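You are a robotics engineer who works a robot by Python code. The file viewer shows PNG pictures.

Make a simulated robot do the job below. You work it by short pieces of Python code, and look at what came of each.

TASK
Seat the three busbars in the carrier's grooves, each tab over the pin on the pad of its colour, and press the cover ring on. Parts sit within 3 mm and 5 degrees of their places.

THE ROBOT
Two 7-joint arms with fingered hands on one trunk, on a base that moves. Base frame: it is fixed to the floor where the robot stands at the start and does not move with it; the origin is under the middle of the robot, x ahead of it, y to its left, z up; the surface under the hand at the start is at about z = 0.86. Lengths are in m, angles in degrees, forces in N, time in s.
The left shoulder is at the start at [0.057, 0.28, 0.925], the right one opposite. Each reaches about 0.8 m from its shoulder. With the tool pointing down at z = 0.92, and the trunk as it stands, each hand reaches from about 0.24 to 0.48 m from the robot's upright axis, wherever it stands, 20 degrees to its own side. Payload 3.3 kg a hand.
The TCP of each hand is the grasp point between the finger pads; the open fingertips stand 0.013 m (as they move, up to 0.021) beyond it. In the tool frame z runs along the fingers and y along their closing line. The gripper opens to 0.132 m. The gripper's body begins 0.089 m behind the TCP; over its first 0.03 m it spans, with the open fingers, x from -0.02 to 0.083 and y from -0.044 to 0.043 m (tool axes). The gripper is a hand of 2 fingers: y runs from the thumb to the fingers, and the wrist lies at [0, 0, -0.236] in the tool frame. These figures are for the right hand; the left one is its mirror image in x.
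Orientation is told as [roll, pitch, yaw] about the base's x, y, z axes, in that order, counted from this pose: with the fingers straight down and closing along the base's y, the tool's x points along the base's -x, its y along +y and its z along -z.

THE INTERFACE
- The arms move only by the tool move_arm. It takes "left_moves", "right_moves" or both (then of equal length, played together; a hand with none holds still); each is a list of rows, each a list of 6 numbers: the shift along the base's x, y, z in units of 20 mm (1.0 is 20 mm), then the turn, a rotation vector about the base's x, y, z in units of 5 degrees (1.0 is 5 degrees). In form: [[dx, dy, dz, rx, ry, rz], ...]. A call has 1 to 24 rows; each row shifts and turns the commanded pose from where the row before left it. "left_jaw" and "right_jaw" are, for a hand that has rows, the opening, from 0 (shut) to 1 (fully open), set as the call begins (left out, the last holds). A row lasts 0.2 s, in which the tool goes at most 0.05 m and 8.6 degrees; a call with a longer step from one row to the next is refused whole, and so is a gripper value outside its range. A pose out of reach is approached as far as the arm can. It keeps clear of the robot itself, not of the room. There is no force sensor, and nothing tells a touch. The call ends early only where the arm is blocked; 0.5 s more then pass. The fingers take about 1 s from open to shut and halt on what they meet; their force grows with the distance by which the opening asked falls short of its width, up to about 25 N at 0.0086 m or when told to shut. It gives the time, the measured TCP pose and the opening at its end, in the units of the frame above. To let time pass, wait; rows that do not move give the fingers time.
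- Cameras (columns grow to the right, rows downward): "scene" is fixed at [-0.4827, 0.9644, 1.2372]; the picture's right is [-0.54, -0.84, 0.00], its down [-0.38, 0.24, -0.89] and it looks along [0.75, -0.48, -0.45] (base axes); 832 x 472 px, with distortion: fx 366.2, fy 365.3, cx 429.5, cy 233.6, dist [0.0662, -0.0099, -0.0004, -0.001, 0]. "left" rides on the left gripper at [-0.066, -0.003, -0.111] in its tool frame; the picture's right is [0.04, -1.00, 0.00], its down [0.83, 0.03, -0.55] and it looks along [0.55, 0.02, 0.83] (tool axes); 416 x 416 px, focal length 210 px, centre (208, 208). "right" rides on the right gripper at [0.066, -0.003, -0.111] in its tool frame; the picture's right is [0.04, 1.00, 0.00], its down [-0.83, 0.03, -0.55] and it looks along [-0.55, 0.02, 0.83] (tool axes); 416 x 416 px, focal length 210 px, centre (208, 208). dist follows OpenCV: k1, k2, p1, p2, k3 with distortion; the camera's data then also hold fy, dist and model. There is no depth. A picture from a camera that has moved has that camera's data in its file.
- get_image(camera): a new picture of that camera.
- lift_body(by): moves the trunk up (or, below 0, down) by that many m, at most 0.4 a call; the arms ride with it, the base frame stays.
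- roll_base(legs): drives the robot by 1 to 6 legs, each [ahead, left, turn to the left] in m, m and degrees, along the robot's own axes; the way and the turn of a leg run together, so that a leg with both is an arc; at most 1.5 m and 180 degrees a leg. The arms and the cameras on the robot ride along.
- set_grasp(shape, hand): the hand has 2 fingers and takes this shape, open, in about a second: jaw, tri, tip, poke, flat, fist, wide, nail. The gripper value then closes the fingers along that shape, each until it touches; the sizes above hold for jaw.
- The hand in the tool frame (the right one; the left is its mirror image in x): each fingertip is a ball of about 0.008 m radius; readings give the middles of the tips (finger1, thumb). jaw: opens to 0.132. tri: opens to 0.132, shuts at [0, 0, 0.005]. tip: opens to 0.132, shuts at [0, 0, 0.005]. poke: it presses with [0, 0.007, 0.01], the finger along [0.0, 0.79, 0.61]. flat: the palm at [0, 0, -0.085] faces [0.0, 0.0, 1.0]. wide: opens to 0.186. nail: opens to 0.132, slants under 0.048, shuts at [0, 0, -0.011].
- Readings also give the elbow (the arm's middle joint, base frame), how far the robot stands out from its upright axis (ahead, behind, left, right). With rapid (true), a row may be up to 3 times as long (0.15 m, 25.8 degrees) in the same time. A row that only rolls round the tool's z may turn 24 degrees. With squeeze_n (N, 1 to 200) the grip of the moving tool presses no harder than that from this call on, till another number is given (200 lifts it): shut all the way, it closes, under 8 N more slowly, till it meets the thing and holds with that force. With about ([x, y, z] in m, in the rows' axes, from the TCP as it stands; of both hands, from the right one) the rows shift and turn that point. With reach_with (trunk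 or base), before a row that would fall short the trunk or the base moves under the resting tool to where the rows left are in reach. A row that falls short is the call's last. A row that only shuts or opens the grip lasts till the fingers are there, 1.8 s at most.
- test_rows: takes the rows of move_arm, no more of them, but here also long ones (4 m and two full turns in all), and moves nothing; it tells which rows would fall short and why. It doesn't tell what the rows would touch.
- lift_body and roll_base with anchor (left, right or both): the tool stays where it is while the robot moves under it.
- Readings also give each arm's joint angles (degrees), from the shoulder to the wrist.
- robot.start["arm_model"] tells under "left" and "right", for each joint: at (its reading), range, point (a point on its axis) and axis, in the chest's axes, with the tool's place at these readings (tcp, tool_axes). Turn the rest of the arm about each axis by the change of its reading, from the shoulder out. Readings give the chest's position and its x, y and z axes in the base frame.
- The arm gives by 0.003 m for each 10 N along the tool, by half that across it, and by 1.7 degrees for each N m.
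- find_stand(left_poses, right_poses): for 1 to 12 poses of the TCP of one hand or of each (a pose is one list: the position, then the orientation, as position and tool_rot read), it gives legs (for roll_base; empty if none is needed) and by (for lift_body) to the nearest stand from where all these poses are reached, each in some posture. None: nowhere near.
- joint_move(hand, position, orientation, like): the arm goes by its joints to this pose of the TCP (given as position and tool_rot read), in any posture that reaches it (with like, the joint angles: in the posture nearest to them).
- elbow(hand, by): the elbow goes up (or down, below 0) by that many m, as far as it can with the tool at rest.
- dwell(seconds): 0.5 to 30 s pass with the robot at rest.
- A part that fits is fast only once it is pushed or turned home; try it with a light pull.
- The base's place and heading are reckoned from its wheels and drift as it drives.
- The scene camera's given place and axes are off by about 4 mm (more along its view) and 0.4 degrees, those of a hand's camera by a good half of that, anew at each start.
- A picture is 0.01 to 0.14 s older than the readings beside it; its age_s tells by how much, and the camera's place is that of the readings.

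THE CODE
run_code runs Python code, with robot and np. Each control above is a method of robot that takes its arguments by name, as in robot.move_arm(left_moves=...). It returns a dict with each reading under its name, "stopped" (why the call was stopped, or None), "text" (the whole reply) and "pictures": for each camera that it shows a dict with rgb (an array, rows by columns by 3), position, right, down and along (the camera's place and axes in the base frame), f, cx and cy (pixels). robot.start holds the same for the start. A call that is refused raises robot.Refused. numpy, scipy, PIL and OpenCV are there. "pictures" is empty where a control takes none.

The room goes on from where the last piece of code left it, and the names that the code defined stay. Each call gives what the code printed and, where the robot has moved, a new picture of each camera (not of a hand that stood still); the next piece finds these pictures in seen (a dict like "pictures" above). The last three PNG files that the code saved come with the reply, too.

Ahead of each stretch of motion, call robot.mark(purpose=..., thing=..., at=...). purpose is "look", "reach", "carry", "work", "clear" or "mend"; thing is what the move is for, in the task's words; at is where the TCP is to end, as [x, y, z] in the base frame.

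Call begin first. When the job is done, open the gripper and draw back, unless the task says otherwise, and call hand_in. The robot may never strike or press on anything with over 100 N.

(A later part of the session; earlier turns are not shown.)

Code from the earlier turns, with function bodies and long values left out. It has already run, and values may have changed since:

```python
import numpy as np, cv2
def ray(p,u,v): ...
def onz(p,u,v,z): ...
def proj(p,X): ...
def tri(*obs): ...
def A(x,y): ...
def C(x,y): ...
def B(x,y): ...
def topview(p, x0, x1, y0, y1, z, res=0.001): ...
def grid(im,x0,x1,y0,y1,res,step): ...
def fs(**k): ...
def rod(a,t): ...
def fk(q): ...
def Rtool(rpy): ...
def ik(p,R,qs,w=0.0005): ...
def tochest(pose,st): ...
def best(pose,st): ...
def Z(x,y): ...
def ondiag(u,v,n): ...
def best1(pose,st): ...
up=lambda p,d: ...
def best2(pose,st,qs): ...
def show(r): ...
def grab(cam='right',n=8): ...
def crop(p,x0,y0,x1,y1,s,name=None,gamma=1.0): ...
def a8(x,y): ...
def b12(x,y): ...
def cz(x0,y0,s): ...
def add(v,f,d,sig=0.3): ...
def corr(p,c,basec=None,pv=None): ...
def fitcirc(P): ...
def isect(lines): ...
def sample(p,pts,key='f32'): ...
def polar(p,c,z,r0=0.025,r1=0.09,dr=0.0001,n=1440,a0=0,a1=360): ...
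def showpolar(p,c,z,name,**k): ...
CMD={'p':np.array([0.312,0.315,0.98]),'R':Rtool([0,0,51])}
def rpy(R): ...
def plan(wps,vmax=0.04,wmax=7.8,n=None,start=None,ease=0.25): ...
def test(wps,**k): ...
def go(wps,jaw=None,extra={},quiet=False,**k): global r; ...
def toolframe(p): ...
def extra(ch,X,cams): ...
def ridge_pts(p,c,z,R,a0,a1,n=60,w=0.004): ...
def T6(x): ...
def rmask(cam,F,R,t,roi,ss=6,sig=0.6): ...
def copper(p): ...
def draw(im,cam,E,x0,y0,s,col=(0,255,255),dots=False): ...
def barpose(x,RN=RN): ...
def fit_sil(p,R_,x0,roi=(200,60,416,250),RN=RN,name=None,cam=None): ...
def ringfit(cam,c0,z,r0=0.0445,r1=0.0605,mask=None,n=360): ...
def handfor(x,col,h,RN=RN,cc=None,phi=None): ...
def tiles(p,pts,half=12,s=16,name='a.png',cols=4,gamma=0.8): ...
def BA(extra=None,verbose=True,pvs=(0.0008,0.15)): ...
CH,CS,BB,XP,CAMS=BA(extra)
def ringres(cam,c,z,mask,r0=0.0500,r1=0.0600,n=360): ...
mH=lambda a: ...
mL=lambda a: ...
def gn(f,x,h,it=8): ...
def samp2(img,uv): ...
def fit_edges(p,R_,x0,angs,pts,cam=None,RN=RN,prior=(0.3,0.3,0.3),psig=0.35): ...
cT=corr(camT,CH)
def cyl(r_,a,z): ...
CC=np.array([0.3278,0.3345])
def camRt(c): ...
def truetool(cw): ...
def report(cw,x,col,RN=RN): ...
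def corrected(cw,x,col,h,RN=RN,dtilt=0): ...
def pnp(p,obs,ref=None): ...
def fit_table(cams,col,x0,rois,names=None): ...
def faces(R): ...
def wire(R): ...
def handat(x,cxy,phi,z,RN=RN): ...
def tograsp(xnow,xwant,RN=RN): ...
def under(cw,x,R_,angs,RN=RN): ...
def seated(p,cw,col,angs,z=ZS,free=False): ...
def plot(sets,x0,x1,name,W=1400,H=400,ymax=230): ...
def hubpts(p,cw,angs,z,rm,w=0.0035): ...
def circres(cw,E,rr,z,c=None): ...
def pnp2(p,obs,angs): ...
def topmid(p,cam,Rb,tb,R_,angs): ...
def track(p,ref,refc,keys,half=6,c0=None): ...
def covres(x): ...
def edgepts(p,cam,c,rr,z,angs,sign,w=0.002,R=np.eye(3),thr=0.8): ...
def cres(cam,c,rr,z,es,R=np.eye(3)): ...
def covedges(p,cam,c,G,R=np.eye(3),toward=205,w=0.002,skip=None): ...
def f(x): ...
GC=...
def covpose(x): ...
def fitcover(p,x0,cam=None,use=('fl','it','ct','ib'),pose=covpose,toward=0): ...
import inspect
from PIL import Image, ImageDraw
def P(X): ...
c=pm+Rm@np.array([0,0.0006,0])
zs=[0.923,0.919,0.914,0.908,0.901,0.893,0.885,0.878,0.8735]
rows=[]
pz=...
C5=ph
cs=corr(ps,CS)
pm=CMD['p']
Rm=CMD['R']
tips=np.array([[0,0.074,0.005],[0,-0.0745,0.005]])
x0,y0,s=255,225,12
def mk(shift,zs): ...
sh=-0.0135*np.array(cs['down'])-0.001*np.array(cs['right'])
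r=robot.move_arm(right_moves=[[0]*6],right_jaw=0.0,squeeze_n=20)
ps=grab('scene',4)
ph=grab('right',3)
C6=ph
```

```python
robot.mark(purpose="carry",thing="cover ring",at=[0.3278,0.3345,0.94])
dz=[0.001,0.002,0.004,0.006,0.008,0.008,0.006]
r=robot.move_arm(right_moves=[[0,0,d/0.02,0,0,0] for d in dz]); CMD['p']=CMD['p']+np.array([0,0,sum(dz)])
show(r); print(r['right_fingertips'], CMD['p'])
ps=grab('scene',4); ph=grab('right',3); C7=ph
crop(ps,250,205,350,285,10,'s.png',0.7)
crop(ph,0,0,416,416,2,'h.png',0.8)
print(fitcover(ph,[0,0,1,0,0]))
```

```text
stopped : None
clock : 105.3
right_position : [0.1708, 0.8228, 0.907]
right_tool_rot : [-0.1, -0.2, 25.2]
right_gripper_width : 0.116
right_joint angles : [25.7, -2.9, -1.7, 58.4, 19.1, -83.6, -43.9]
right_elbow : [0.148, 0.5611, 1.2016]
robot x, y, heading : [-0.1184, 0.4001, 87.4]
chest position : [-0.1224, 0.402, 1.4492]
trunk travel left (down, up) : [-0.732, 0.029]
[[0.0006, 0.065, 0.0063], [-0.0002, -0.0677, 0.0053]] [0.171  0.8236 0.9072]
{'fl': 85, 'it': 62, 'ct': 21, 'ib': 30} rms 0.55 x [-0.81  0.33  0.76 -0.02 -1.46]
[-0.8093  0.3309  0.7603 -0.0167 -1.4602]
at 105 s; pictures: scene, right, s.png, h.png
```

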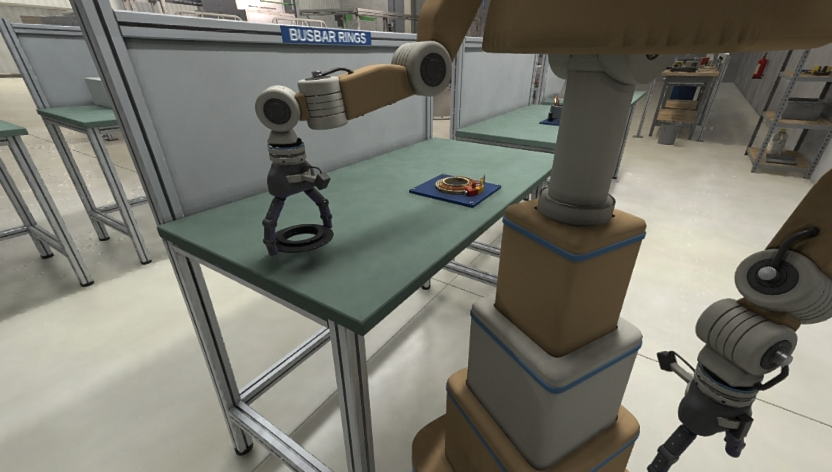

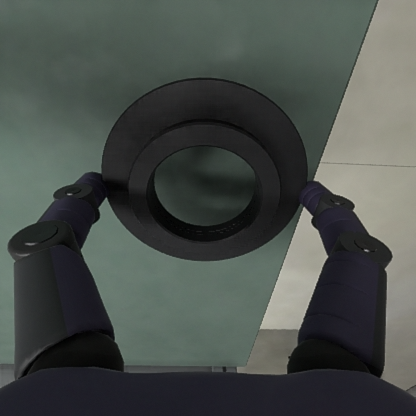

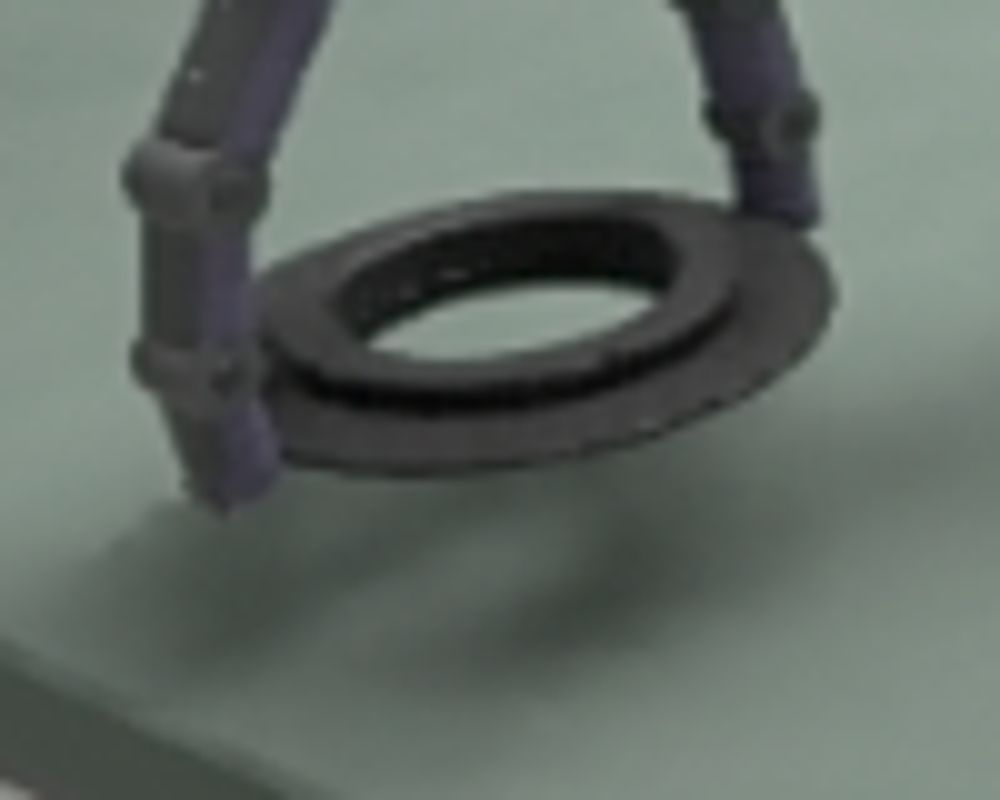

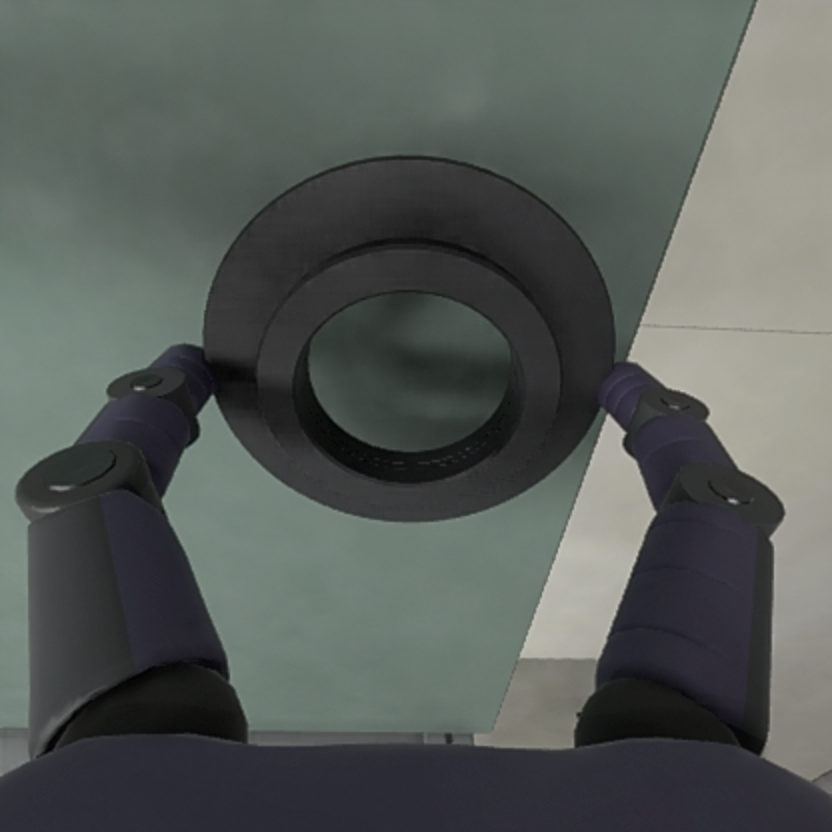

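```python
ph=grab('right',3)
print(fitcover(ph,[0,0,1,0,0]))
wps=[[0.20,0.72,0.935,0,0,25],[0.29,0.44,0.94,0,0,25],[0.323,0.3345,0.932,0,0,25]]
t=test(wps,vmax=0.04)
print(t if not isinstance(t,dict) else t.get('text'))
t=test(wps+[[0.323,0.3345,0.89,0,0,25]],vmax=0.04)
print(t if not isinstance(t,dict) else t.get('text'))
for k in XP: print(k,np.round(XP[k],4))
```

```text
{'fl': 84, 'it': 64, 'ct': 22, 'ib': 30} rms 0.59 x [-0.81  0.32  0.8  -0.05 -1.4 ]
[-0.8129  0.3226  0.8006 -0.049  -1.3969]
18 rows; max step 38.26520995040015 mm 0.0 deg | every row is in reach
right fingertips at the last pose, as now bent (base frame): [[0.295, 0.393, 0.926], [0.351, 0.274, 0.927]]
None
19 rows; max step 39.24826967572744 mm 0.0 deg | every row is in reach
right fingertips at the last pose, as now bent (base frame): [[0.295, 0.393, 0.885], [0.351, 0.274, 0.886]]
None
cFL [0.3821 0.4641 0.8722]
cFR [0.4622 0.2938 0.8722]
cNL [0.1938 0.3759 0.8722]
dB [0.2951 0.2683 0.8855]
dR [0.256  0.3518 0.8855]
iB [0.297  0.2825 0.8903]
iBY [0.2795 0.2978 0.8903]
iR [0.2686 0.3455 0.8903]
iYR [0.2685 0.322  0.8903]
oB [0.2856 0.2625 0.8903]
oBY [0.2613 0.2834 0.8903]
oR [0.2451 0.3492 0.8903]
oYR [0.2459 0.3167 0.8903]
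pB [0.2809 0.2788 0.8935]
pR [0.2549 0.3344 0.8936]
pY [0.2616 0.3039 0.8935]
sFL [0.3779 0.4515 0.8755]
sFR [0.4498 0.2977 0.8755]
sNL [0.2061 0.3715 0.8755]
sNR [0.2779 0.2177 0.8755]
y1b [0.3617 0.6713 0.8646]
y1t [0.3616 0.6717 0.8779]
y2t [0.2911 0.6057 0.8783]
yF [0.4003 0.5584 0.9059]
at 105 s; pictures: scene
```

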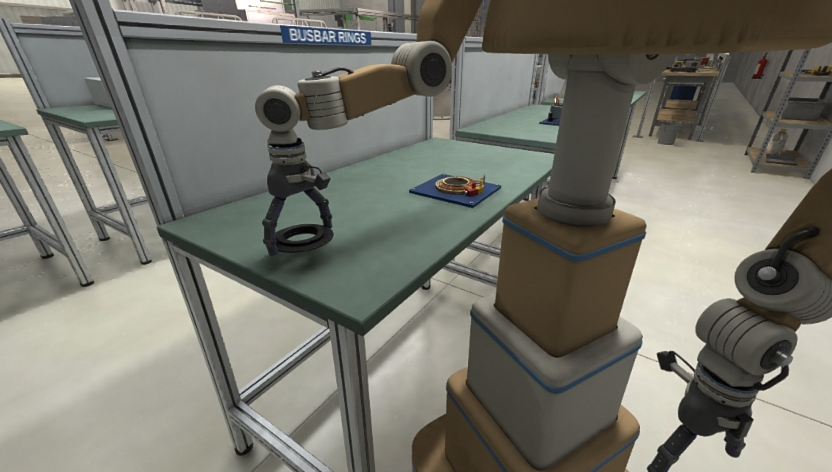

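```python
robot.mark(purpose="carry",thing="cover ring",at=[0.323,0.3345,0.893])
go(wps,vmax=0.035)
print(r['right_fingertips'])
ps=grab('scene',4); ph=grab('right',4); K1=ph
crop(ps,395,130,515,215,9,'s.png',0.8)
crop(ph,0,0,416,416,2.5,'h.png',0.8)
print(fitcover(ph,[-0.8,0.3,0.8,0,-1.4]))
```

```text
t 112.2 stopped None ["right joints allow a turn about the tool's z of: [120.0, -220.0]"] 
 pos [0.3209, 0.3346, 0.9324] rot [0.1, 0.0, 25.2] err mm [-2.1  0.1  0.4] w 0.1156 q [-23.0, 85.3, -85.4, 119.2, 21.9, -31.8, 50.0] chest [-0.1191, 0.3993, 1.4511]
[[0.0006, 0.065, 0.0063], [-0.0006, -0.0661, 0.0054]]
Traceback (most recent call last):
  File "code86", line 6, in <module>
    crop(ph,0,0,416,416,2.5,'h.png',0.8)
    ~~~~^^^^^^^^^^^^^^^^^^^^^^^^^^^^^^^^
  File "code14", line 11, in crop
    im=np.array(Image.fromarray(im).resize(((x1-x0)*s,(y1-y0)*s),Image.BICUBIC))
                ~~~~~~~~~~~~~~~~~~~~~~~~~~^^^^^^^^^^^^^^^^^^^^^^^^^^^^^^^^^^^^^
TypeError: 'float' object cannot be interpreted as an integer
at 112 s; pictures: scene, right, s.png
```

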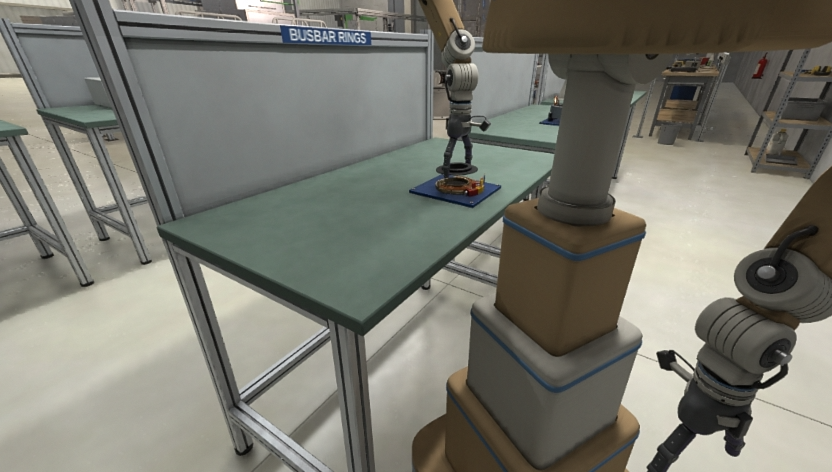

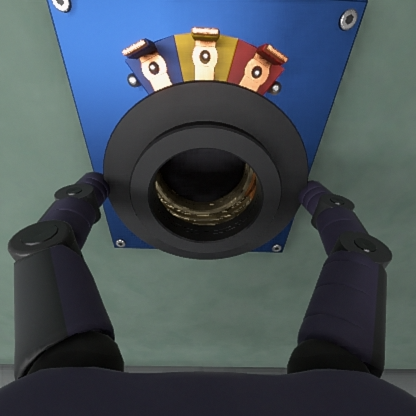

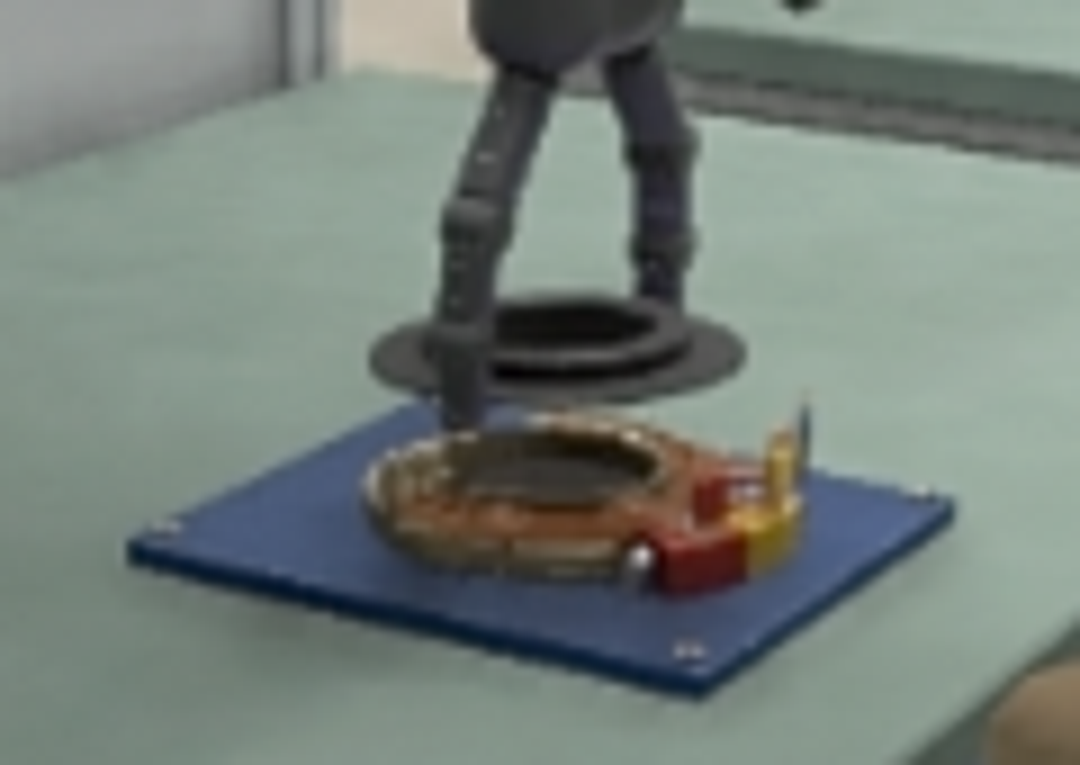

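```python
K1=grab('right',6)
crop(K1,40,0,376,280,3,'h.png',0.8)
xk=fitcover(K1,[-0.8,0.3,0.8,0,-1.4]); print(xk)
ck=corr(K1,CH)
for k in ['sNL','sNR','sFL','sFR','pB','pY','pR','dB','dR','oB','oBY','oYR','oR','cFL','cFR']:
    print(k,np.round(np.array(proj(ck,XP[k])).ravel(),1))
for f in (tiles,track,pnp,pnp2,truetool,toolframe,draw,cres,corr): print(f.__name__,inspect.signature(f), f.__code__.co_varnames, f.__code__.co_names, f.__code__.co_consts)
```

```text
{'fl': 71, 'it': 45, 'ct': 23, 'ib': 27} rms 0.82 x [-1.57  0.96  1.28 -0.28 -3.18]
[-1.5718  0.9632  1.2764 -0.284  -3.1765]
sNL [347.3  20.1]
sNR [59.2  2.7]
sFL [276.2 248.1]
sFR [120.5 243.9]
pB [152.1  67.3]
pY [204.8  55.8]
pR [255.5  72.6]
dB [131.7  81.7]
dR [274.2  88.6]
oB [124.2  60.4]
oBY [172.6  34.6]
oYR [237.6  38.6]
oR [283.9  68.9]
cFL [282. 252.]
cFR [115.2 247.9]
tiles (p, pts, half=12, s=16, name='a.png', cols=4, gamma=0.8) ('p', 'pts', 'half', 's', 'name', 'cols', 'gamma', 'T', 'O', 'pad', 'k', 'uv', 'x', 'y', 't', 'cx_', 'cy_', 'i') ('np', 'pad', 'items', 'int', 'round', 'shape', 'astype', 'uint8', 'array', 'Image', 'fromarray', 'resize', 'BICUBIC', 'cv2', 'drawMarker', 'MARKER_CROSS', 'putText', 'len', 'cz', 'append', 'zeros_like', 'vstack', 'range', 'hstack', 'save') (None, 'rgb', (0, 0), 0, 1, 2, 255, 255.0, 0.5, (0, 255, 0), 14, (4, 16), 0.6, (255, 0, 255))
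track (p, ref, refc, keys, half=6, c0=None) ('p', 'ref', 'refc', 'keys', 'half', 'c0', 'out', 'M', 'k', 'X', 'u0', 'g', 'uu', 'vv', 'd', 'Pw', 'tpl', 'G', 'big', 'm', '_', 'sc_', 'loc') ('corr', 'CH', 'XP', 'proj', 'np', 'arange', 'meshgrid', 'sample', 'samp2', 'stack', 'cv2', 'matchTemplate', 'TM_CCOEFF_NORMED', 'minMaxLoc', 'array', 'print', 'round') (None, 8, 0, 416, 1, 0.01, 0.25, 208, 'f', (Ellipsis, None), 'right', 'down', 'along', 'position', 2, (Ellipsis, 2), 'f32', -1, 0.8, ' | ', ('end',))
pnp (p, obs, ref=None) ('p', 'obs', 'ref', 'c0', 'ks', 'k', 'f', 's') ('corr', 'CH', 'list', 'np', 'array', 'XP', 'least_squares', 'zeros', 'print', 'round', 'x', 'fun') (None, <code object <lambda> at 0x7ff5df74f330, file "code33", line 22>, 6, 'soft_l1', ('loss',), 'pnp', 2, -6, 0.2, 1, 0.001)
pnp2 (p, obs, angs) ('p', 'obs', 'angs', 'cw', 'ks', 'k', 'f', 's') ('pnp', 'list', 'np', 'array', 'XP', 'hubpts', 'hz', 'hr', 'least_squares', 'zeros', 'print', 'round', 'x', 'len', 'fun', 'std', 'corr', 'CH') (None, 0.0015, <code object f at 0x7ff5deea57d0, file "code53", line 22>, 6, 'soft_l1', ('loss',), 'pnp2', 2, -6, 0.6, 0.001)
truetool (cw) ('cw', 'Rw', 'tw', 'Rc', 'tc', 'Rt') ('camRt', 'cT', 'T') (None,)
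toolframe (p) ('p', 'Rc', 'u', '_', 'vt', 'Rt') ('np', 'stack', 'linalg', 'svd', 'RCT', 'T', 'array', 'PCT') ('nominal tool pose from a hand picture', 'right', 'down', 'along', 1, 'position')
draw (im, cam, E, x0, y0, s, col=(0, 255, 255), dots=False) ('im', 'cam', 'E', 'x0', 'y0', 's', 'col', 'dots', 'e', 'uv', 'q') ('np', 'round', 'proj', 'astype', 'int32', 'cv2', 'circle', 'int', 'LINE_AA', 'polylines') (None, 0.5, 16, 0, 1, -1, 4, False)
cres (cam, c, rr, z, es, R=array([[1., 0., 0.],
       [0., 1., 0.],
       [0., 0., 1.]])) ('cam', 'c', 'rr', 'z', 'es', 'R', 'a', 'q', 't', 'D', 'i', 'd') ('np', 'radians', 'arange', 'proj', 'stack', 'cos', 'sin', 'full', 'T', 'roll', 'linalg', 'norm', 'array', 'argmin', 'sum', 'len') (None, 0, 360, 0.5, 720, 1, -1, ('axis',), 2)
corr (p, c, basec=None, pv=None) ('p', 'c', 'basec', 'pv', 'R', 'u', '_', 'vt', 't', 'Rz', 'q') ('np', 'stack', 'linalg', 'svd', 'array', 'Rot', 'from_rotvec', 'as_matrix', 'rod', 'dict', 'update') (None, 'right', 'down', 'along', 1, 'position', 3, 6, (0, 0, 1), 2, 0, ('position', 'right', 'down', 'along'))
at 112 s; pictures: h.png
```

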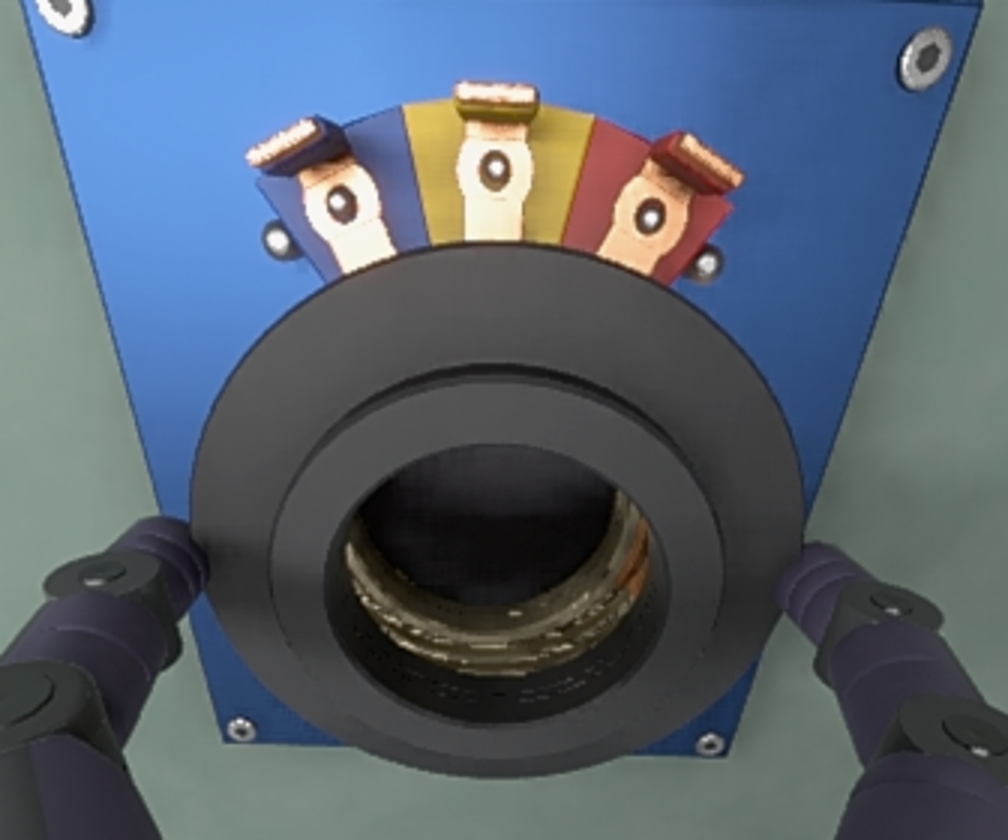

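```python
ks=['sNL','sNR','sFL','sFR','pB','pY','pR','dB','dR','oBY','oYR','oR']
T=tiles(K1,{k:np.array(proj(ck,XP[k])).ravel() for k in ks},half=10,s=12,name='t.png')
print(T)
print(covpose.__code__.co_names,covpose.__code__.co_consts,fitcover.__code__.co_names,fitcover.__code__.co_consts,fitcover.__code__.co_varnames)
print(covpose(xk))
import cv2
def ovl(p,x,name='o.png',x0=90,y0=65,x1=320,y1=275,s=5,gain=2.2):
    im=(255*np.clip(p['rgb'][y0:y1,x0:x1].astype(float)/255*gain,0,1)**0.8).astype(np.uint8)
    im=np.array(Image.fromarray(im).resize(((x1-x0)*s,(y1-y0)*s),Image.BICUBIC))
    out=covpose(x); c,R=out
    a=np.linspace(0,2*np.pi,73)
    for k,(rr,z) in GC.items():
        E=c+np.stack([rr*np.cos(a),rr*np.sin(a),np.full_like(a,z)],1)@R.T
        draw(im,cT,[E],x0,y0,s,dots=True)
    Image.fromarray(im).save(name)
try: ovl(K1,xk)
except Exception as e: print('err',e)
```

```text
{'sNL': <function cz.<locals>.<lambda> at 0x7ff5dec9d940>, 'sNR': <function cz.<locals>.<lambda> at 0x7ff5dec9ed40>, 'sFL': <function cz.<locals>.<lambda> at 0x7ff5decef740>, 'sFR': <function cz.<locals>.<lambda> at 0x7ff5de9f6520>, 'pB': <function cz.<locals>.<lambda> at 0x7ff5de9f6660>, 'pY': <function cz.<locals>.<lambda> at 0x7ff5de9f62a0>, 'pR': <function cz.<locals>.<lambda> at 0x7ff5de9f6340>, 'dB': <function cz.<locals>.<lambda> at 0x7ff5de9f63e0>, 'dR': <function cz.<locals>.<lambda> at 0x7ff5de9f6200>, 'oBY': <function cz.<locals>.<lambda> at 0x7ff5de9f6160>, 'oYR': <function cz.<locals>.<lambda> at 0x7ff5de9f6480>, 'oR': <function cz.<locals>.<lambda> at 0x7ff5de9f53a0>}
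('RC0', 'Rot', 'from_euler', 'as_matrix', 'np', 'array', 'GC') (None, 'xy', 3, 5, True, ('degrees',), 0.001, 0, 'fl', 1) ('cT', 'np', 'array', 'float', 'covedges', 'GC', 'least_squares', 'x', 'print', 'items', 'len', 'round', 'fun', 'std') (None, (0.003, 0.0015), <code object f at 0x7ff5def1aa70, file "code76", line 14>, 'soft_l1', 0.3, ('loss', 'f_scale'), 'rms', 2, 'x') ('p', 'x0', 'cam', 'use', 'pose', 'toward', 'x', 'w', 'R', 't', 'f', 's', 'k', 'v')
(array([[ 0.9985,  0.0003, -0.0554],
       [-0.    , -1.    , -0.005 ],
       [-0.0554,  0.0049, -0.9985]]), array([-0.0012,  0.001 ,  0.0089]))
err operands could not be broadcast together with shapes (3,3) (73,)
at 112 s; pictures: t.png
```

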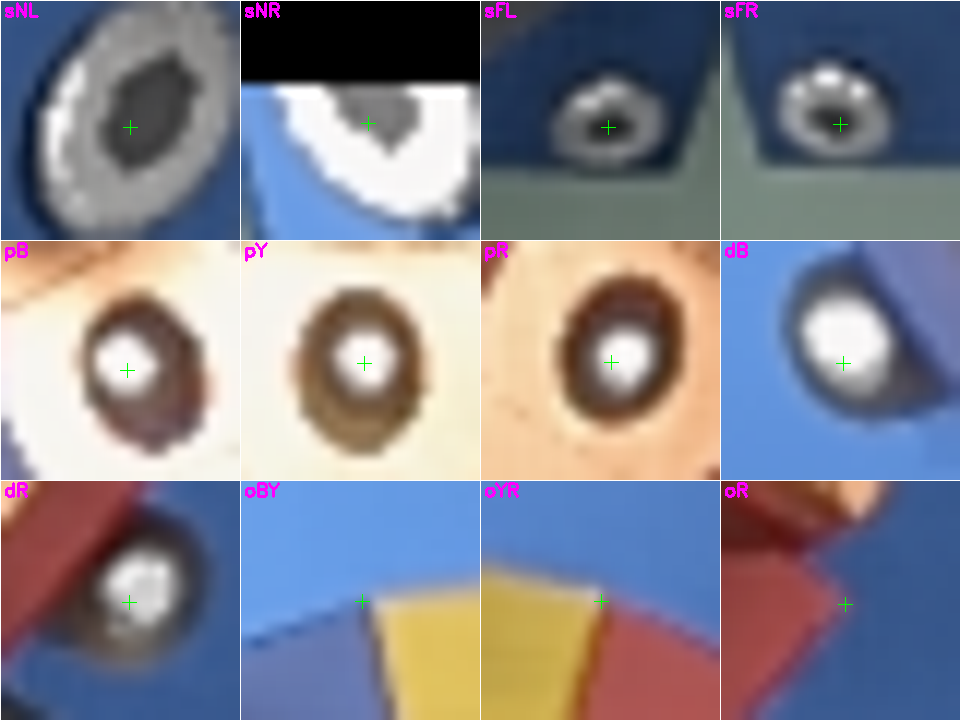

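```python
print(T['sNR'](368,123),T['sNR'](128,123))
loc={'sNL':(148,112),'sFL':(608,127),'sFR':(833,118),'pB':(125,363),'pY':(366,362),'pR':(624,356),'oBY':(370,600),'oYR':(604,600),'oR':(846,603),'sNR':(380,103)}
glob=abs(np.array(T['sNR'](368,123))[0]-59.2)<2
obs={k:np.array(T[k](*(v if glob else (v[0]%240,v[1]%240)))) for k,v in loc.items()}
print(obs)
cw=pnp(K1,obs)
print(truetool(cw))
def ovl(p,x,name='o.png',x0=90,y0=65,x1=320,y1=275,s=5,gain=2.2):
    im=(255*np.clip(p['rgb'][y0:y1,x0:x1].astype(float)/255*gain,0,1)**0.8).astype(np.uint8)
    im=np.array(Image.fromarray(im).resize(((x1-x0)*s,(y1-y0)*s),Image.BICUBIC))
    R,c=covpose(x)
    a=np.linspace(0,2*np.pi,73)
    for k,(rr,z) in GC.items():
        E=c+np.stack([rr*np.cos(a),rr*np.sin(a),np.full_like(a,z)],1)@R.T
        draw(im,cT,[E],x0,y0,s,dots=True)
    Image.fromarray(im).save(name)
ovl(K1,xk)
```

```text
(59.16666666666667, 2.75) (39.166666666666664, 2.75)
{'sNL': array([348.8333,  18.8333]), 'sFL': array([276.1667, 248.0833]), 'sFR': array([119.9167, 243.3333]), 'pB': array([151.9167,  66.75  ]), 'pY': array([205.    ,  55.6667]), 'pR': array([256.5   ,  72.1667]), 'oBY': array([173.3333,  34.5   ]), 'oYR': array([237.8333,  38.5   ]), 'oR': array([284.  ,  68.75]), 'sNR': array([60.1667,  1.0833])}
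pnp [-0.4   0.34 -0.33 -2.76 -4.33  2.36] [-0.3  1.  -0.   0.2  0.6 -0.1  0.3  0.   0.2 -0.3 -0.6  0.3 -0.4 -0.5  0.3 -0.3  0.6 -0.  -0.7  0.6]
(array([0.3232, 0.3351, 0.932 ]), array([[-0.9043, -0.4269,  0.0032],
       [-0.4269,  0.9043, -0.0014],
       [-0.0023, -0.0027, -1.    ]]))
at 112 s; pictures: o.png
```

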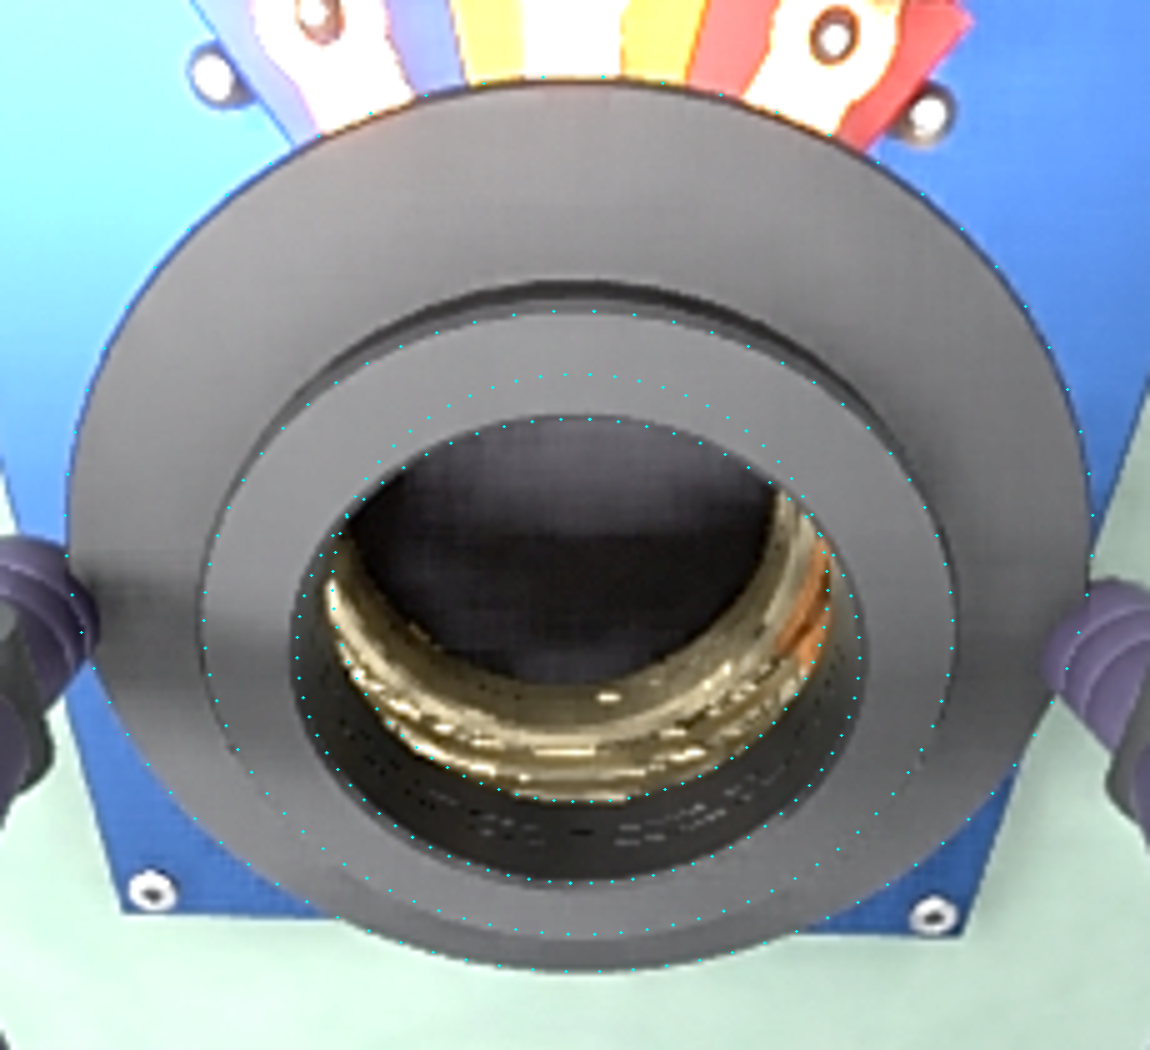

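```python
from scipy.optimize import least_squares
from scipy.spatial.transform import Rotation as Rot
def movecam(c0,x):
    Rr=Rot.from_rotvec(x[3:6]*1e-3).as_matrix(); q=dict(c0)
    q['position']=np.array(c0['position'])+x[:3]*1e-3
    for k in ('right','down','along'): q[k]=Rr@np.array(c0[k])
    return q
def pnp3(p,obs,sp=6.,sr=8.,w=None):
    c0=corr(p,CH); ks=list(obs)
    def f(x):
        c=movecam(c0,x)
        e=[(np.array(proj(c,XP[k])).ravel()-obs[k])/0.35*(w.get(k,1) if w else 1) for k in ks]
        return np.concatenate(e+[x[:3]/sp,x[3:]/sr])
    s=least_squares(f,np.zeros(6),loss='soft_l1')
    c=movecam(c0,s.x)
    print('pnp3',np.round(s.x,2),{k:tuple(np.round(np.array(proj(c,XP[k])).ravel()-obs[k],1)) for k in ks})
    return c
cw=pnp3(K1,obs,w={'sNR':0.4})
def relcover(cw,x):
    tp,tR=truetool(cw); R,c=covpose(x)
    Cw=tp+tR@c; n=tR@R[:,2]
    return tp,tR,Cw,n
tp,tR,Cw,n=relcover(cw,xk)
print(tp,Cw,n,np.degrees(np.arcsin(n[:2])), 'off mm',(Cw[:2]-np.array(CC)[:2])*1000)
# check what the level cover read on the bench
for P_,x_ in ((C5,[0.18,-0.48,1.56,0.01,-0.37]),(C6,[0.3,0.68,-0.1,0.11,-0.42])):
    R,c=covpose(np.array(x_)); print(np.degrees(np.arcsin((CMD['R']@R[:,2])[:2])))
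ph=grab('right',6); print(fitcover(ph,xk))
```

```text
pnp3 [-0.62  0.25 -0.52 -1.96 -5.42  1.62] {'sNL': (np.float64(-0.2), np.float64(0.8)), 'sFL': (np.float64(0.0), np.float64(0.1)), 'sFR': (np.float64(0.6), np.float64(-0.0)), 'pB': (np.float64(0.2), np.float64(0.1)), 'pY': (np.float64(0.1), np.float64(-0.3)), 'pR': (np.float64(-0.6), np.float64(0.3)), 'oBY': (np.float64(-0.6), np.float64(-0.4)), 'oYR': (np.float64(0.2), np.float64(-0.3)), 'oR': (np.float64(0.6), np.float64(-0.0)), 'sNR': (np.float64(-1.1), np.float64(0.7))}
[0.3231 0.3351 0.9319] [0.3237 0.3364 0.9231] [0.048  0.0198 0.9987] [2.7499 1.1338] off mm [-4.0667  1.947 ]
[0.3311 0.1654]
[0.3342 0.2772]
{'fl': 71, 'it': 52, 'ct': 23, 'ib': 27} rms 0.79 x [-1.58  0.95  1.09 -0.3  -3.31]
[-1.5779  0.9467  1.0877 -0.3028 -3.3099]
at 112 s; pictures: none, as the robot has not moved
```

```python
def plan(cw,x,zt,lev=1.0,base=np.radians([0.33,0.2])):
    tp,tR,Cw,n=relcover(cw,x)
    R,c=covpose(x)
    m=np.arcsin(n[:2])-base
    dR=Rot.from_rotvec(lev*np.array([m[1],-m[0],0])).as_matrix()
    p2=np.array([CC[0],CC[1],zt])-dR@tR@c
    pc=CMD['p']+p2-tp; Rc=dR@CMD['R']
    e=Rot.from_matrix(Rc@np.diag([-1,1,-1])).as_euler('xyz',degrees=True)
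    return list(pc)+list(e)
w=plan(cw,np.array([-1.58,0.95,1.15,-0.3,-3.3]),0.899)
print(np.round(w,4), np.abs(Rtool(*w[3:])-Rot.from_euler('xyz',w[3:],degrees=True).as_matrix()@np.diag([-1,1,-1])).max() if True else 0)
```

```text
Traceback (most recent call last):
  File "code91", line 11, in <module>
    print(np.round(w,4), np.abs(Rtool(*w[3:])-Rot.from_euler('xyz',w[3:],degrees=True).as_matrix()@np.diag([-1,1,-1])).max() if True else 0)
                                ~~~~~^^^^^^^^
TypeError: Rtool() takes 1 positional argument but 3 were given
at 112 s; pictures: none, as the robot has not moved
```

```python
print(np.round(w,4), np.abs(Rtool(w[3:])-Rot.from_euler('xyz',w[3:],degrees=True).as_matrix()@np.diag([-1,1,-1])).max())
test([w],n=6)
```

```text
[ 0.3267  0.3324  0.9077 -0.1922 -2.7114 25.0045] 0.0
Traceback (most recent call last):
  File "code92", line 2, in <module>
    test([w],n=6)
    ~~~~^^^^^^^^^
  File "code20", line 23, in test
    rows,_=plan(wps,**k); t=robot.test_rows(right_moves=rows); print(len(rows),'rows; max step',max(np.linalg.norm(r[:3]) for r in rows)*20,'mm',max(np.linalg.norm(r[3:]) for r in rows)*5,'deg |',t['text'])
           ~~~~^^^^^^^^^
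TypeError: plan() got an unexpected keyword argument 'n'
at 112 s; pictures: none, as the robot has not moved
```

```python
covplan=plan
def rowsto(wps,n,ease=True):
    P=[CMD['p']]+[np.array(w_[:3]) for w_ in wps]; Rs=[CMD['R']]+[Rtool(w_[3:]) for w_ in wps]
    L=np.r_[0,np.cumsum([max(np.linalg.norm(P[i+1]-P[i]),1e-4) for i in range(len(wps))])]
    rows=[];p0,R0=P[0],Rs[0]
    for i in range(1,n+1):
        u=i/n
        if ease: u=0.5*u+0.5*(3*u*u-2*u**3)
        s_=u*L[-1]; j=min(np.searchsorted(L,s_,side='right')-1,len(wps)-1); f=(s_-L[j])/(L[j+1]-L[j])
        p=P[j]+f*(P[j+1]-P[j]); R=Rot.from_rotvec(f*Rot.from_matrix(Rs[j+1]@Rs[j].T).as_rotvec()).as_matrix()@Rs[j]
        rows.append([float(v) for v in list((p-p0)/0.02)+list(np.degrees(Rot.from_matrix(R@R0.T).as_rotvec())/5)]); p0,R0=p,R
    return rows,{'p':P[-1],'R':Rs[-1]}
def go2(wps,n,jaw=None,ease=True,**extra):
    global r
    rows,c=rowsto(wps,n,ease)
    kw=dict(right_moves=rows,**extra)
    if jaw is not None: kw['right_jaw']=jaw
    r=robot.move_arm(**kw); CMD.update(c)
    print('t',r['clock'],'stopped',r['stopped'],'pos',r['right_position'],'rot',r['right_tool_rot'],'err',np.round((np.array(r['right_position'])-CMD['p'])*1000,1),'w',r['right_gripper_width'],'tips',r['right_fingertips'],'q',r['right_joint angles'],'chest',r['chest position'])
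rows,c=rowsto([w],6); print(np.round(rows,3),c,CMD)
print(robot.test_rows(right_moves=rows)['text'])
```

```text
[[ 0.022 -0.013 -0.146  0.023 -0.061 -0.   ]
 [ 0.032 -0.018 -0.213  0.034 -0.089  0.   ]
 [ 0.038 -0.021 -0.247  0.04  -0.103  0.   ]
 [ 0.038 -0.021 -0.247  0.04  -0.103 -0.   ]
 [ 0.032 -0.018 -0.213  0.034 -0.089 -0.   ]
 [ 0.022 -0.013 -0.146  0.023 -0.061 -0.   ]] {'p': array([0.3267, 0.3324, 0.9077]), 'R': array([[-0.9053, -0.4225,  0.0443],
       [-0.4222,  0.9063,  0.017 ],
       [-0.0473, -0.0034, -0.9989]])} {'p': array([0.323 , 0.3345, 0.932 ]), 'R': array([[-0.9063, -0.4226,  0.    ],
       [-0.4226,  0.9063,  0.    ],
       [ 0.    ,  0.    , -1.    ]])}
every row is in reach
right fingertips at the last pose, as now bent (base frame): [[0.298, 0.391, 0.902], [0.354, 0.273, 0.903]]
at 112 s; pictures: scene
```

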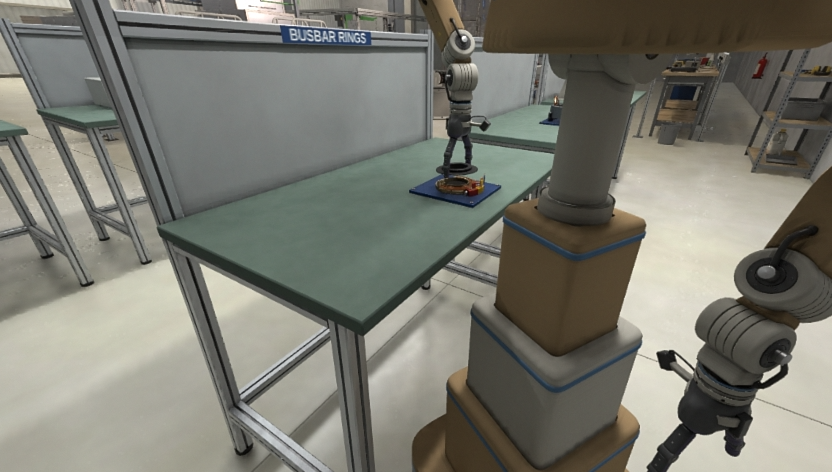

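```python
robot.mark(purpose="carry",thing="cover ring",at=[0.3267,0.3324,0.895])
go2([w],6)
K2=grab('right',6); ps=grab('scene',5)
xk2=fitcover(K2,xk)
ck=corr(K2,CH)
ks=['sFL','sFR','pB','pY','pR','dB','dR','oBY','oYR','oR','oB','cFL']
T=tiles(K2,{k:np.array(proj(ck,XP[k])).ravel() for k in ks},half=10,s=12,name='t.png')
crop(K2,40,0,376,280,3,'h.png',0.8)
crop(ps,415,150,505,210,12,'s.png',0.8)
```

```text
t 113.7 stopped None pos [0.3255, 0.3322, 0.9081] rot [-0.3, -3.2, 25.2] err [-1.2 -0.2  0.4] w 0.1156 tips [[0.0006, 0.065, 0.0063], [-0.0006, -0.0661, 0.0054]] q [-23.1, 79.6, -85.1, 114.2, 23.9, -34.9, 48.2] chest [-0.1192, 0.3991, 1.4511]
{'fl': 48, 'it': 47, 'ct': 23, 'ib': 29} rms 0.88 x [-1.52  0.96  1.3  -0.13 -3.59]
at 114 s; pictures: scene, right, t.png, h.png, s.png
```

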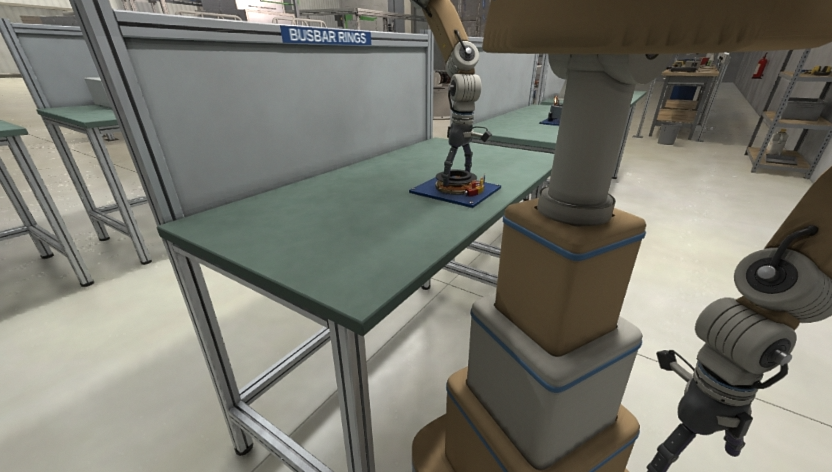

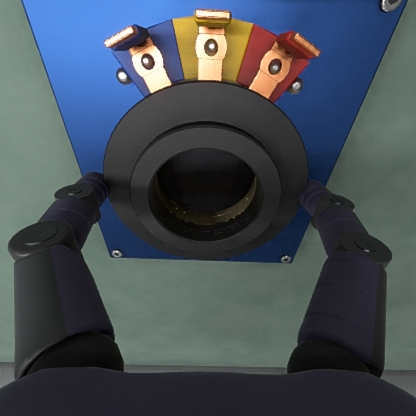

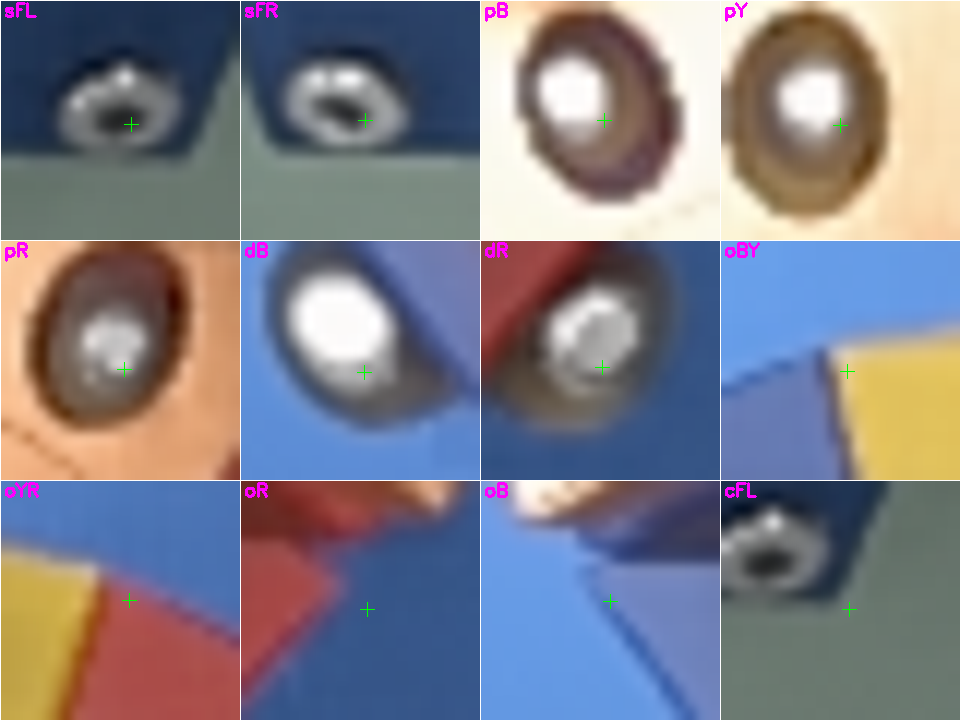

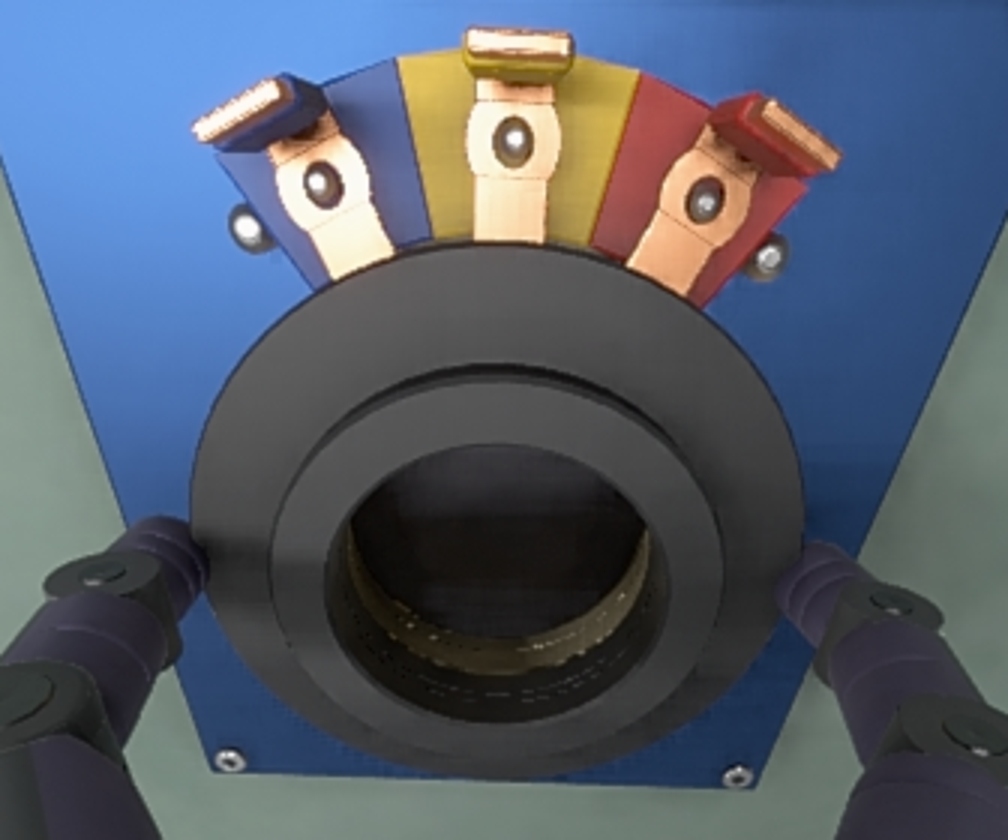

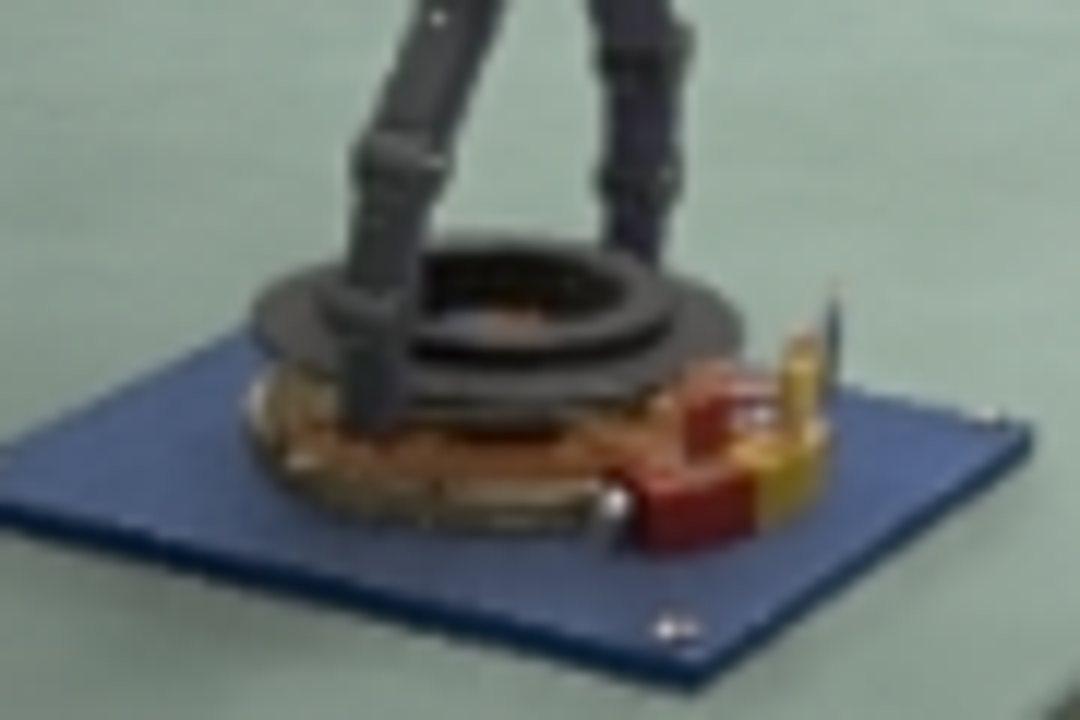

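```python
loc={'sFL':(120,118),'sFR':(343,112),'pB':(574,95),'pY':(812,97),'pR':(114,342),'oBY':(827,349),'oYR':(104,570),'oR':(346,582),'oB':(578,567),'cFL':(837,599)}
obs2={k:np.array(T[k](*v)) for k,v in loc.items()}
cw2=pnp3(K2,obs2)
tp,tR,Cw,n=relcover(cw2,xk2)
print(tp,Cw,np.degrees(np.arcsin(n[:2])), 'off mm',(Cw[:2]-np.array(CC)[:2])*1000)
# overlay
x0,y0,x1,y1,s=140,140,270,250,8
im=(255*np.clip(K2['rgb'][y0:y1,x0:x1].astype(float)/255*3.5,0,1)**0.8).astype(np.uint8)
im=np.array(Image.fromarray(im).resize(((x1-x0)*s,(y1-y0)*s),Image.BICUBIC))
Image.fromarray(im).save('o0.png')
a=np.linspace(0,2*np.pi,73)
def circ(rr,z): return np.stack([CC[0]+rr*np.cos(a),CC[1]+rr*np.sin(a),np.full_like(a,z)],1)
draw(im,cw2,[circ(0.0358,0.892)],x0,y0,s,col=(255,0,0),dots=True)
draw(im,cw2,[circ(0.0358,0.8805)],x0,y0,s,col=(0,255,0),dots=True)
R,c=covpose(xk2)
draw(im,cT,[c+np.stack([GC['ib'][0]*np.cos(a),GC['ib'][0]*np.sin(a),0*a],1)@R.T],x0,y0,s,dots=True)
Image.fromarray(im).save('o.png')
ovl(K2,xk2,'o2.png',gain=3)
```

```text
pnp3 [0.45 1.07 0.07 1.64 0.98 1.03] {'sFL': (np.float64(-0.1), np.float64(-0.1)), 'sFR': (np.float64(0.4), np.float64(0.1)), 'pB': (np.float64(0.1), np.float64(-0.2)), 'pY': (np.float64(0.2), np.float64(-0.1)), 'pR': (np.float64(-0.9), np.float64(0.1)), 'oBY': (np.float64(-0.7), np.float64(-0.8)), 'oYR': (np.float64(0.1), np.float64(0.0)), 'oR': (np.float64(0.1), np.float64(0.1)), 'oB': (np.float64(0.1), np.float64(0.4)), 'cFL': (np.float64(-0.0), np.float64(0.2))}
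[0.3265 0.3332 0.9079] [0.3275 0.3347 0.8991] [0.4676 0.3433] off mm [-0.3467  0.2422]
at 114 s; pictures: o0.png, o.png, o2.png
```

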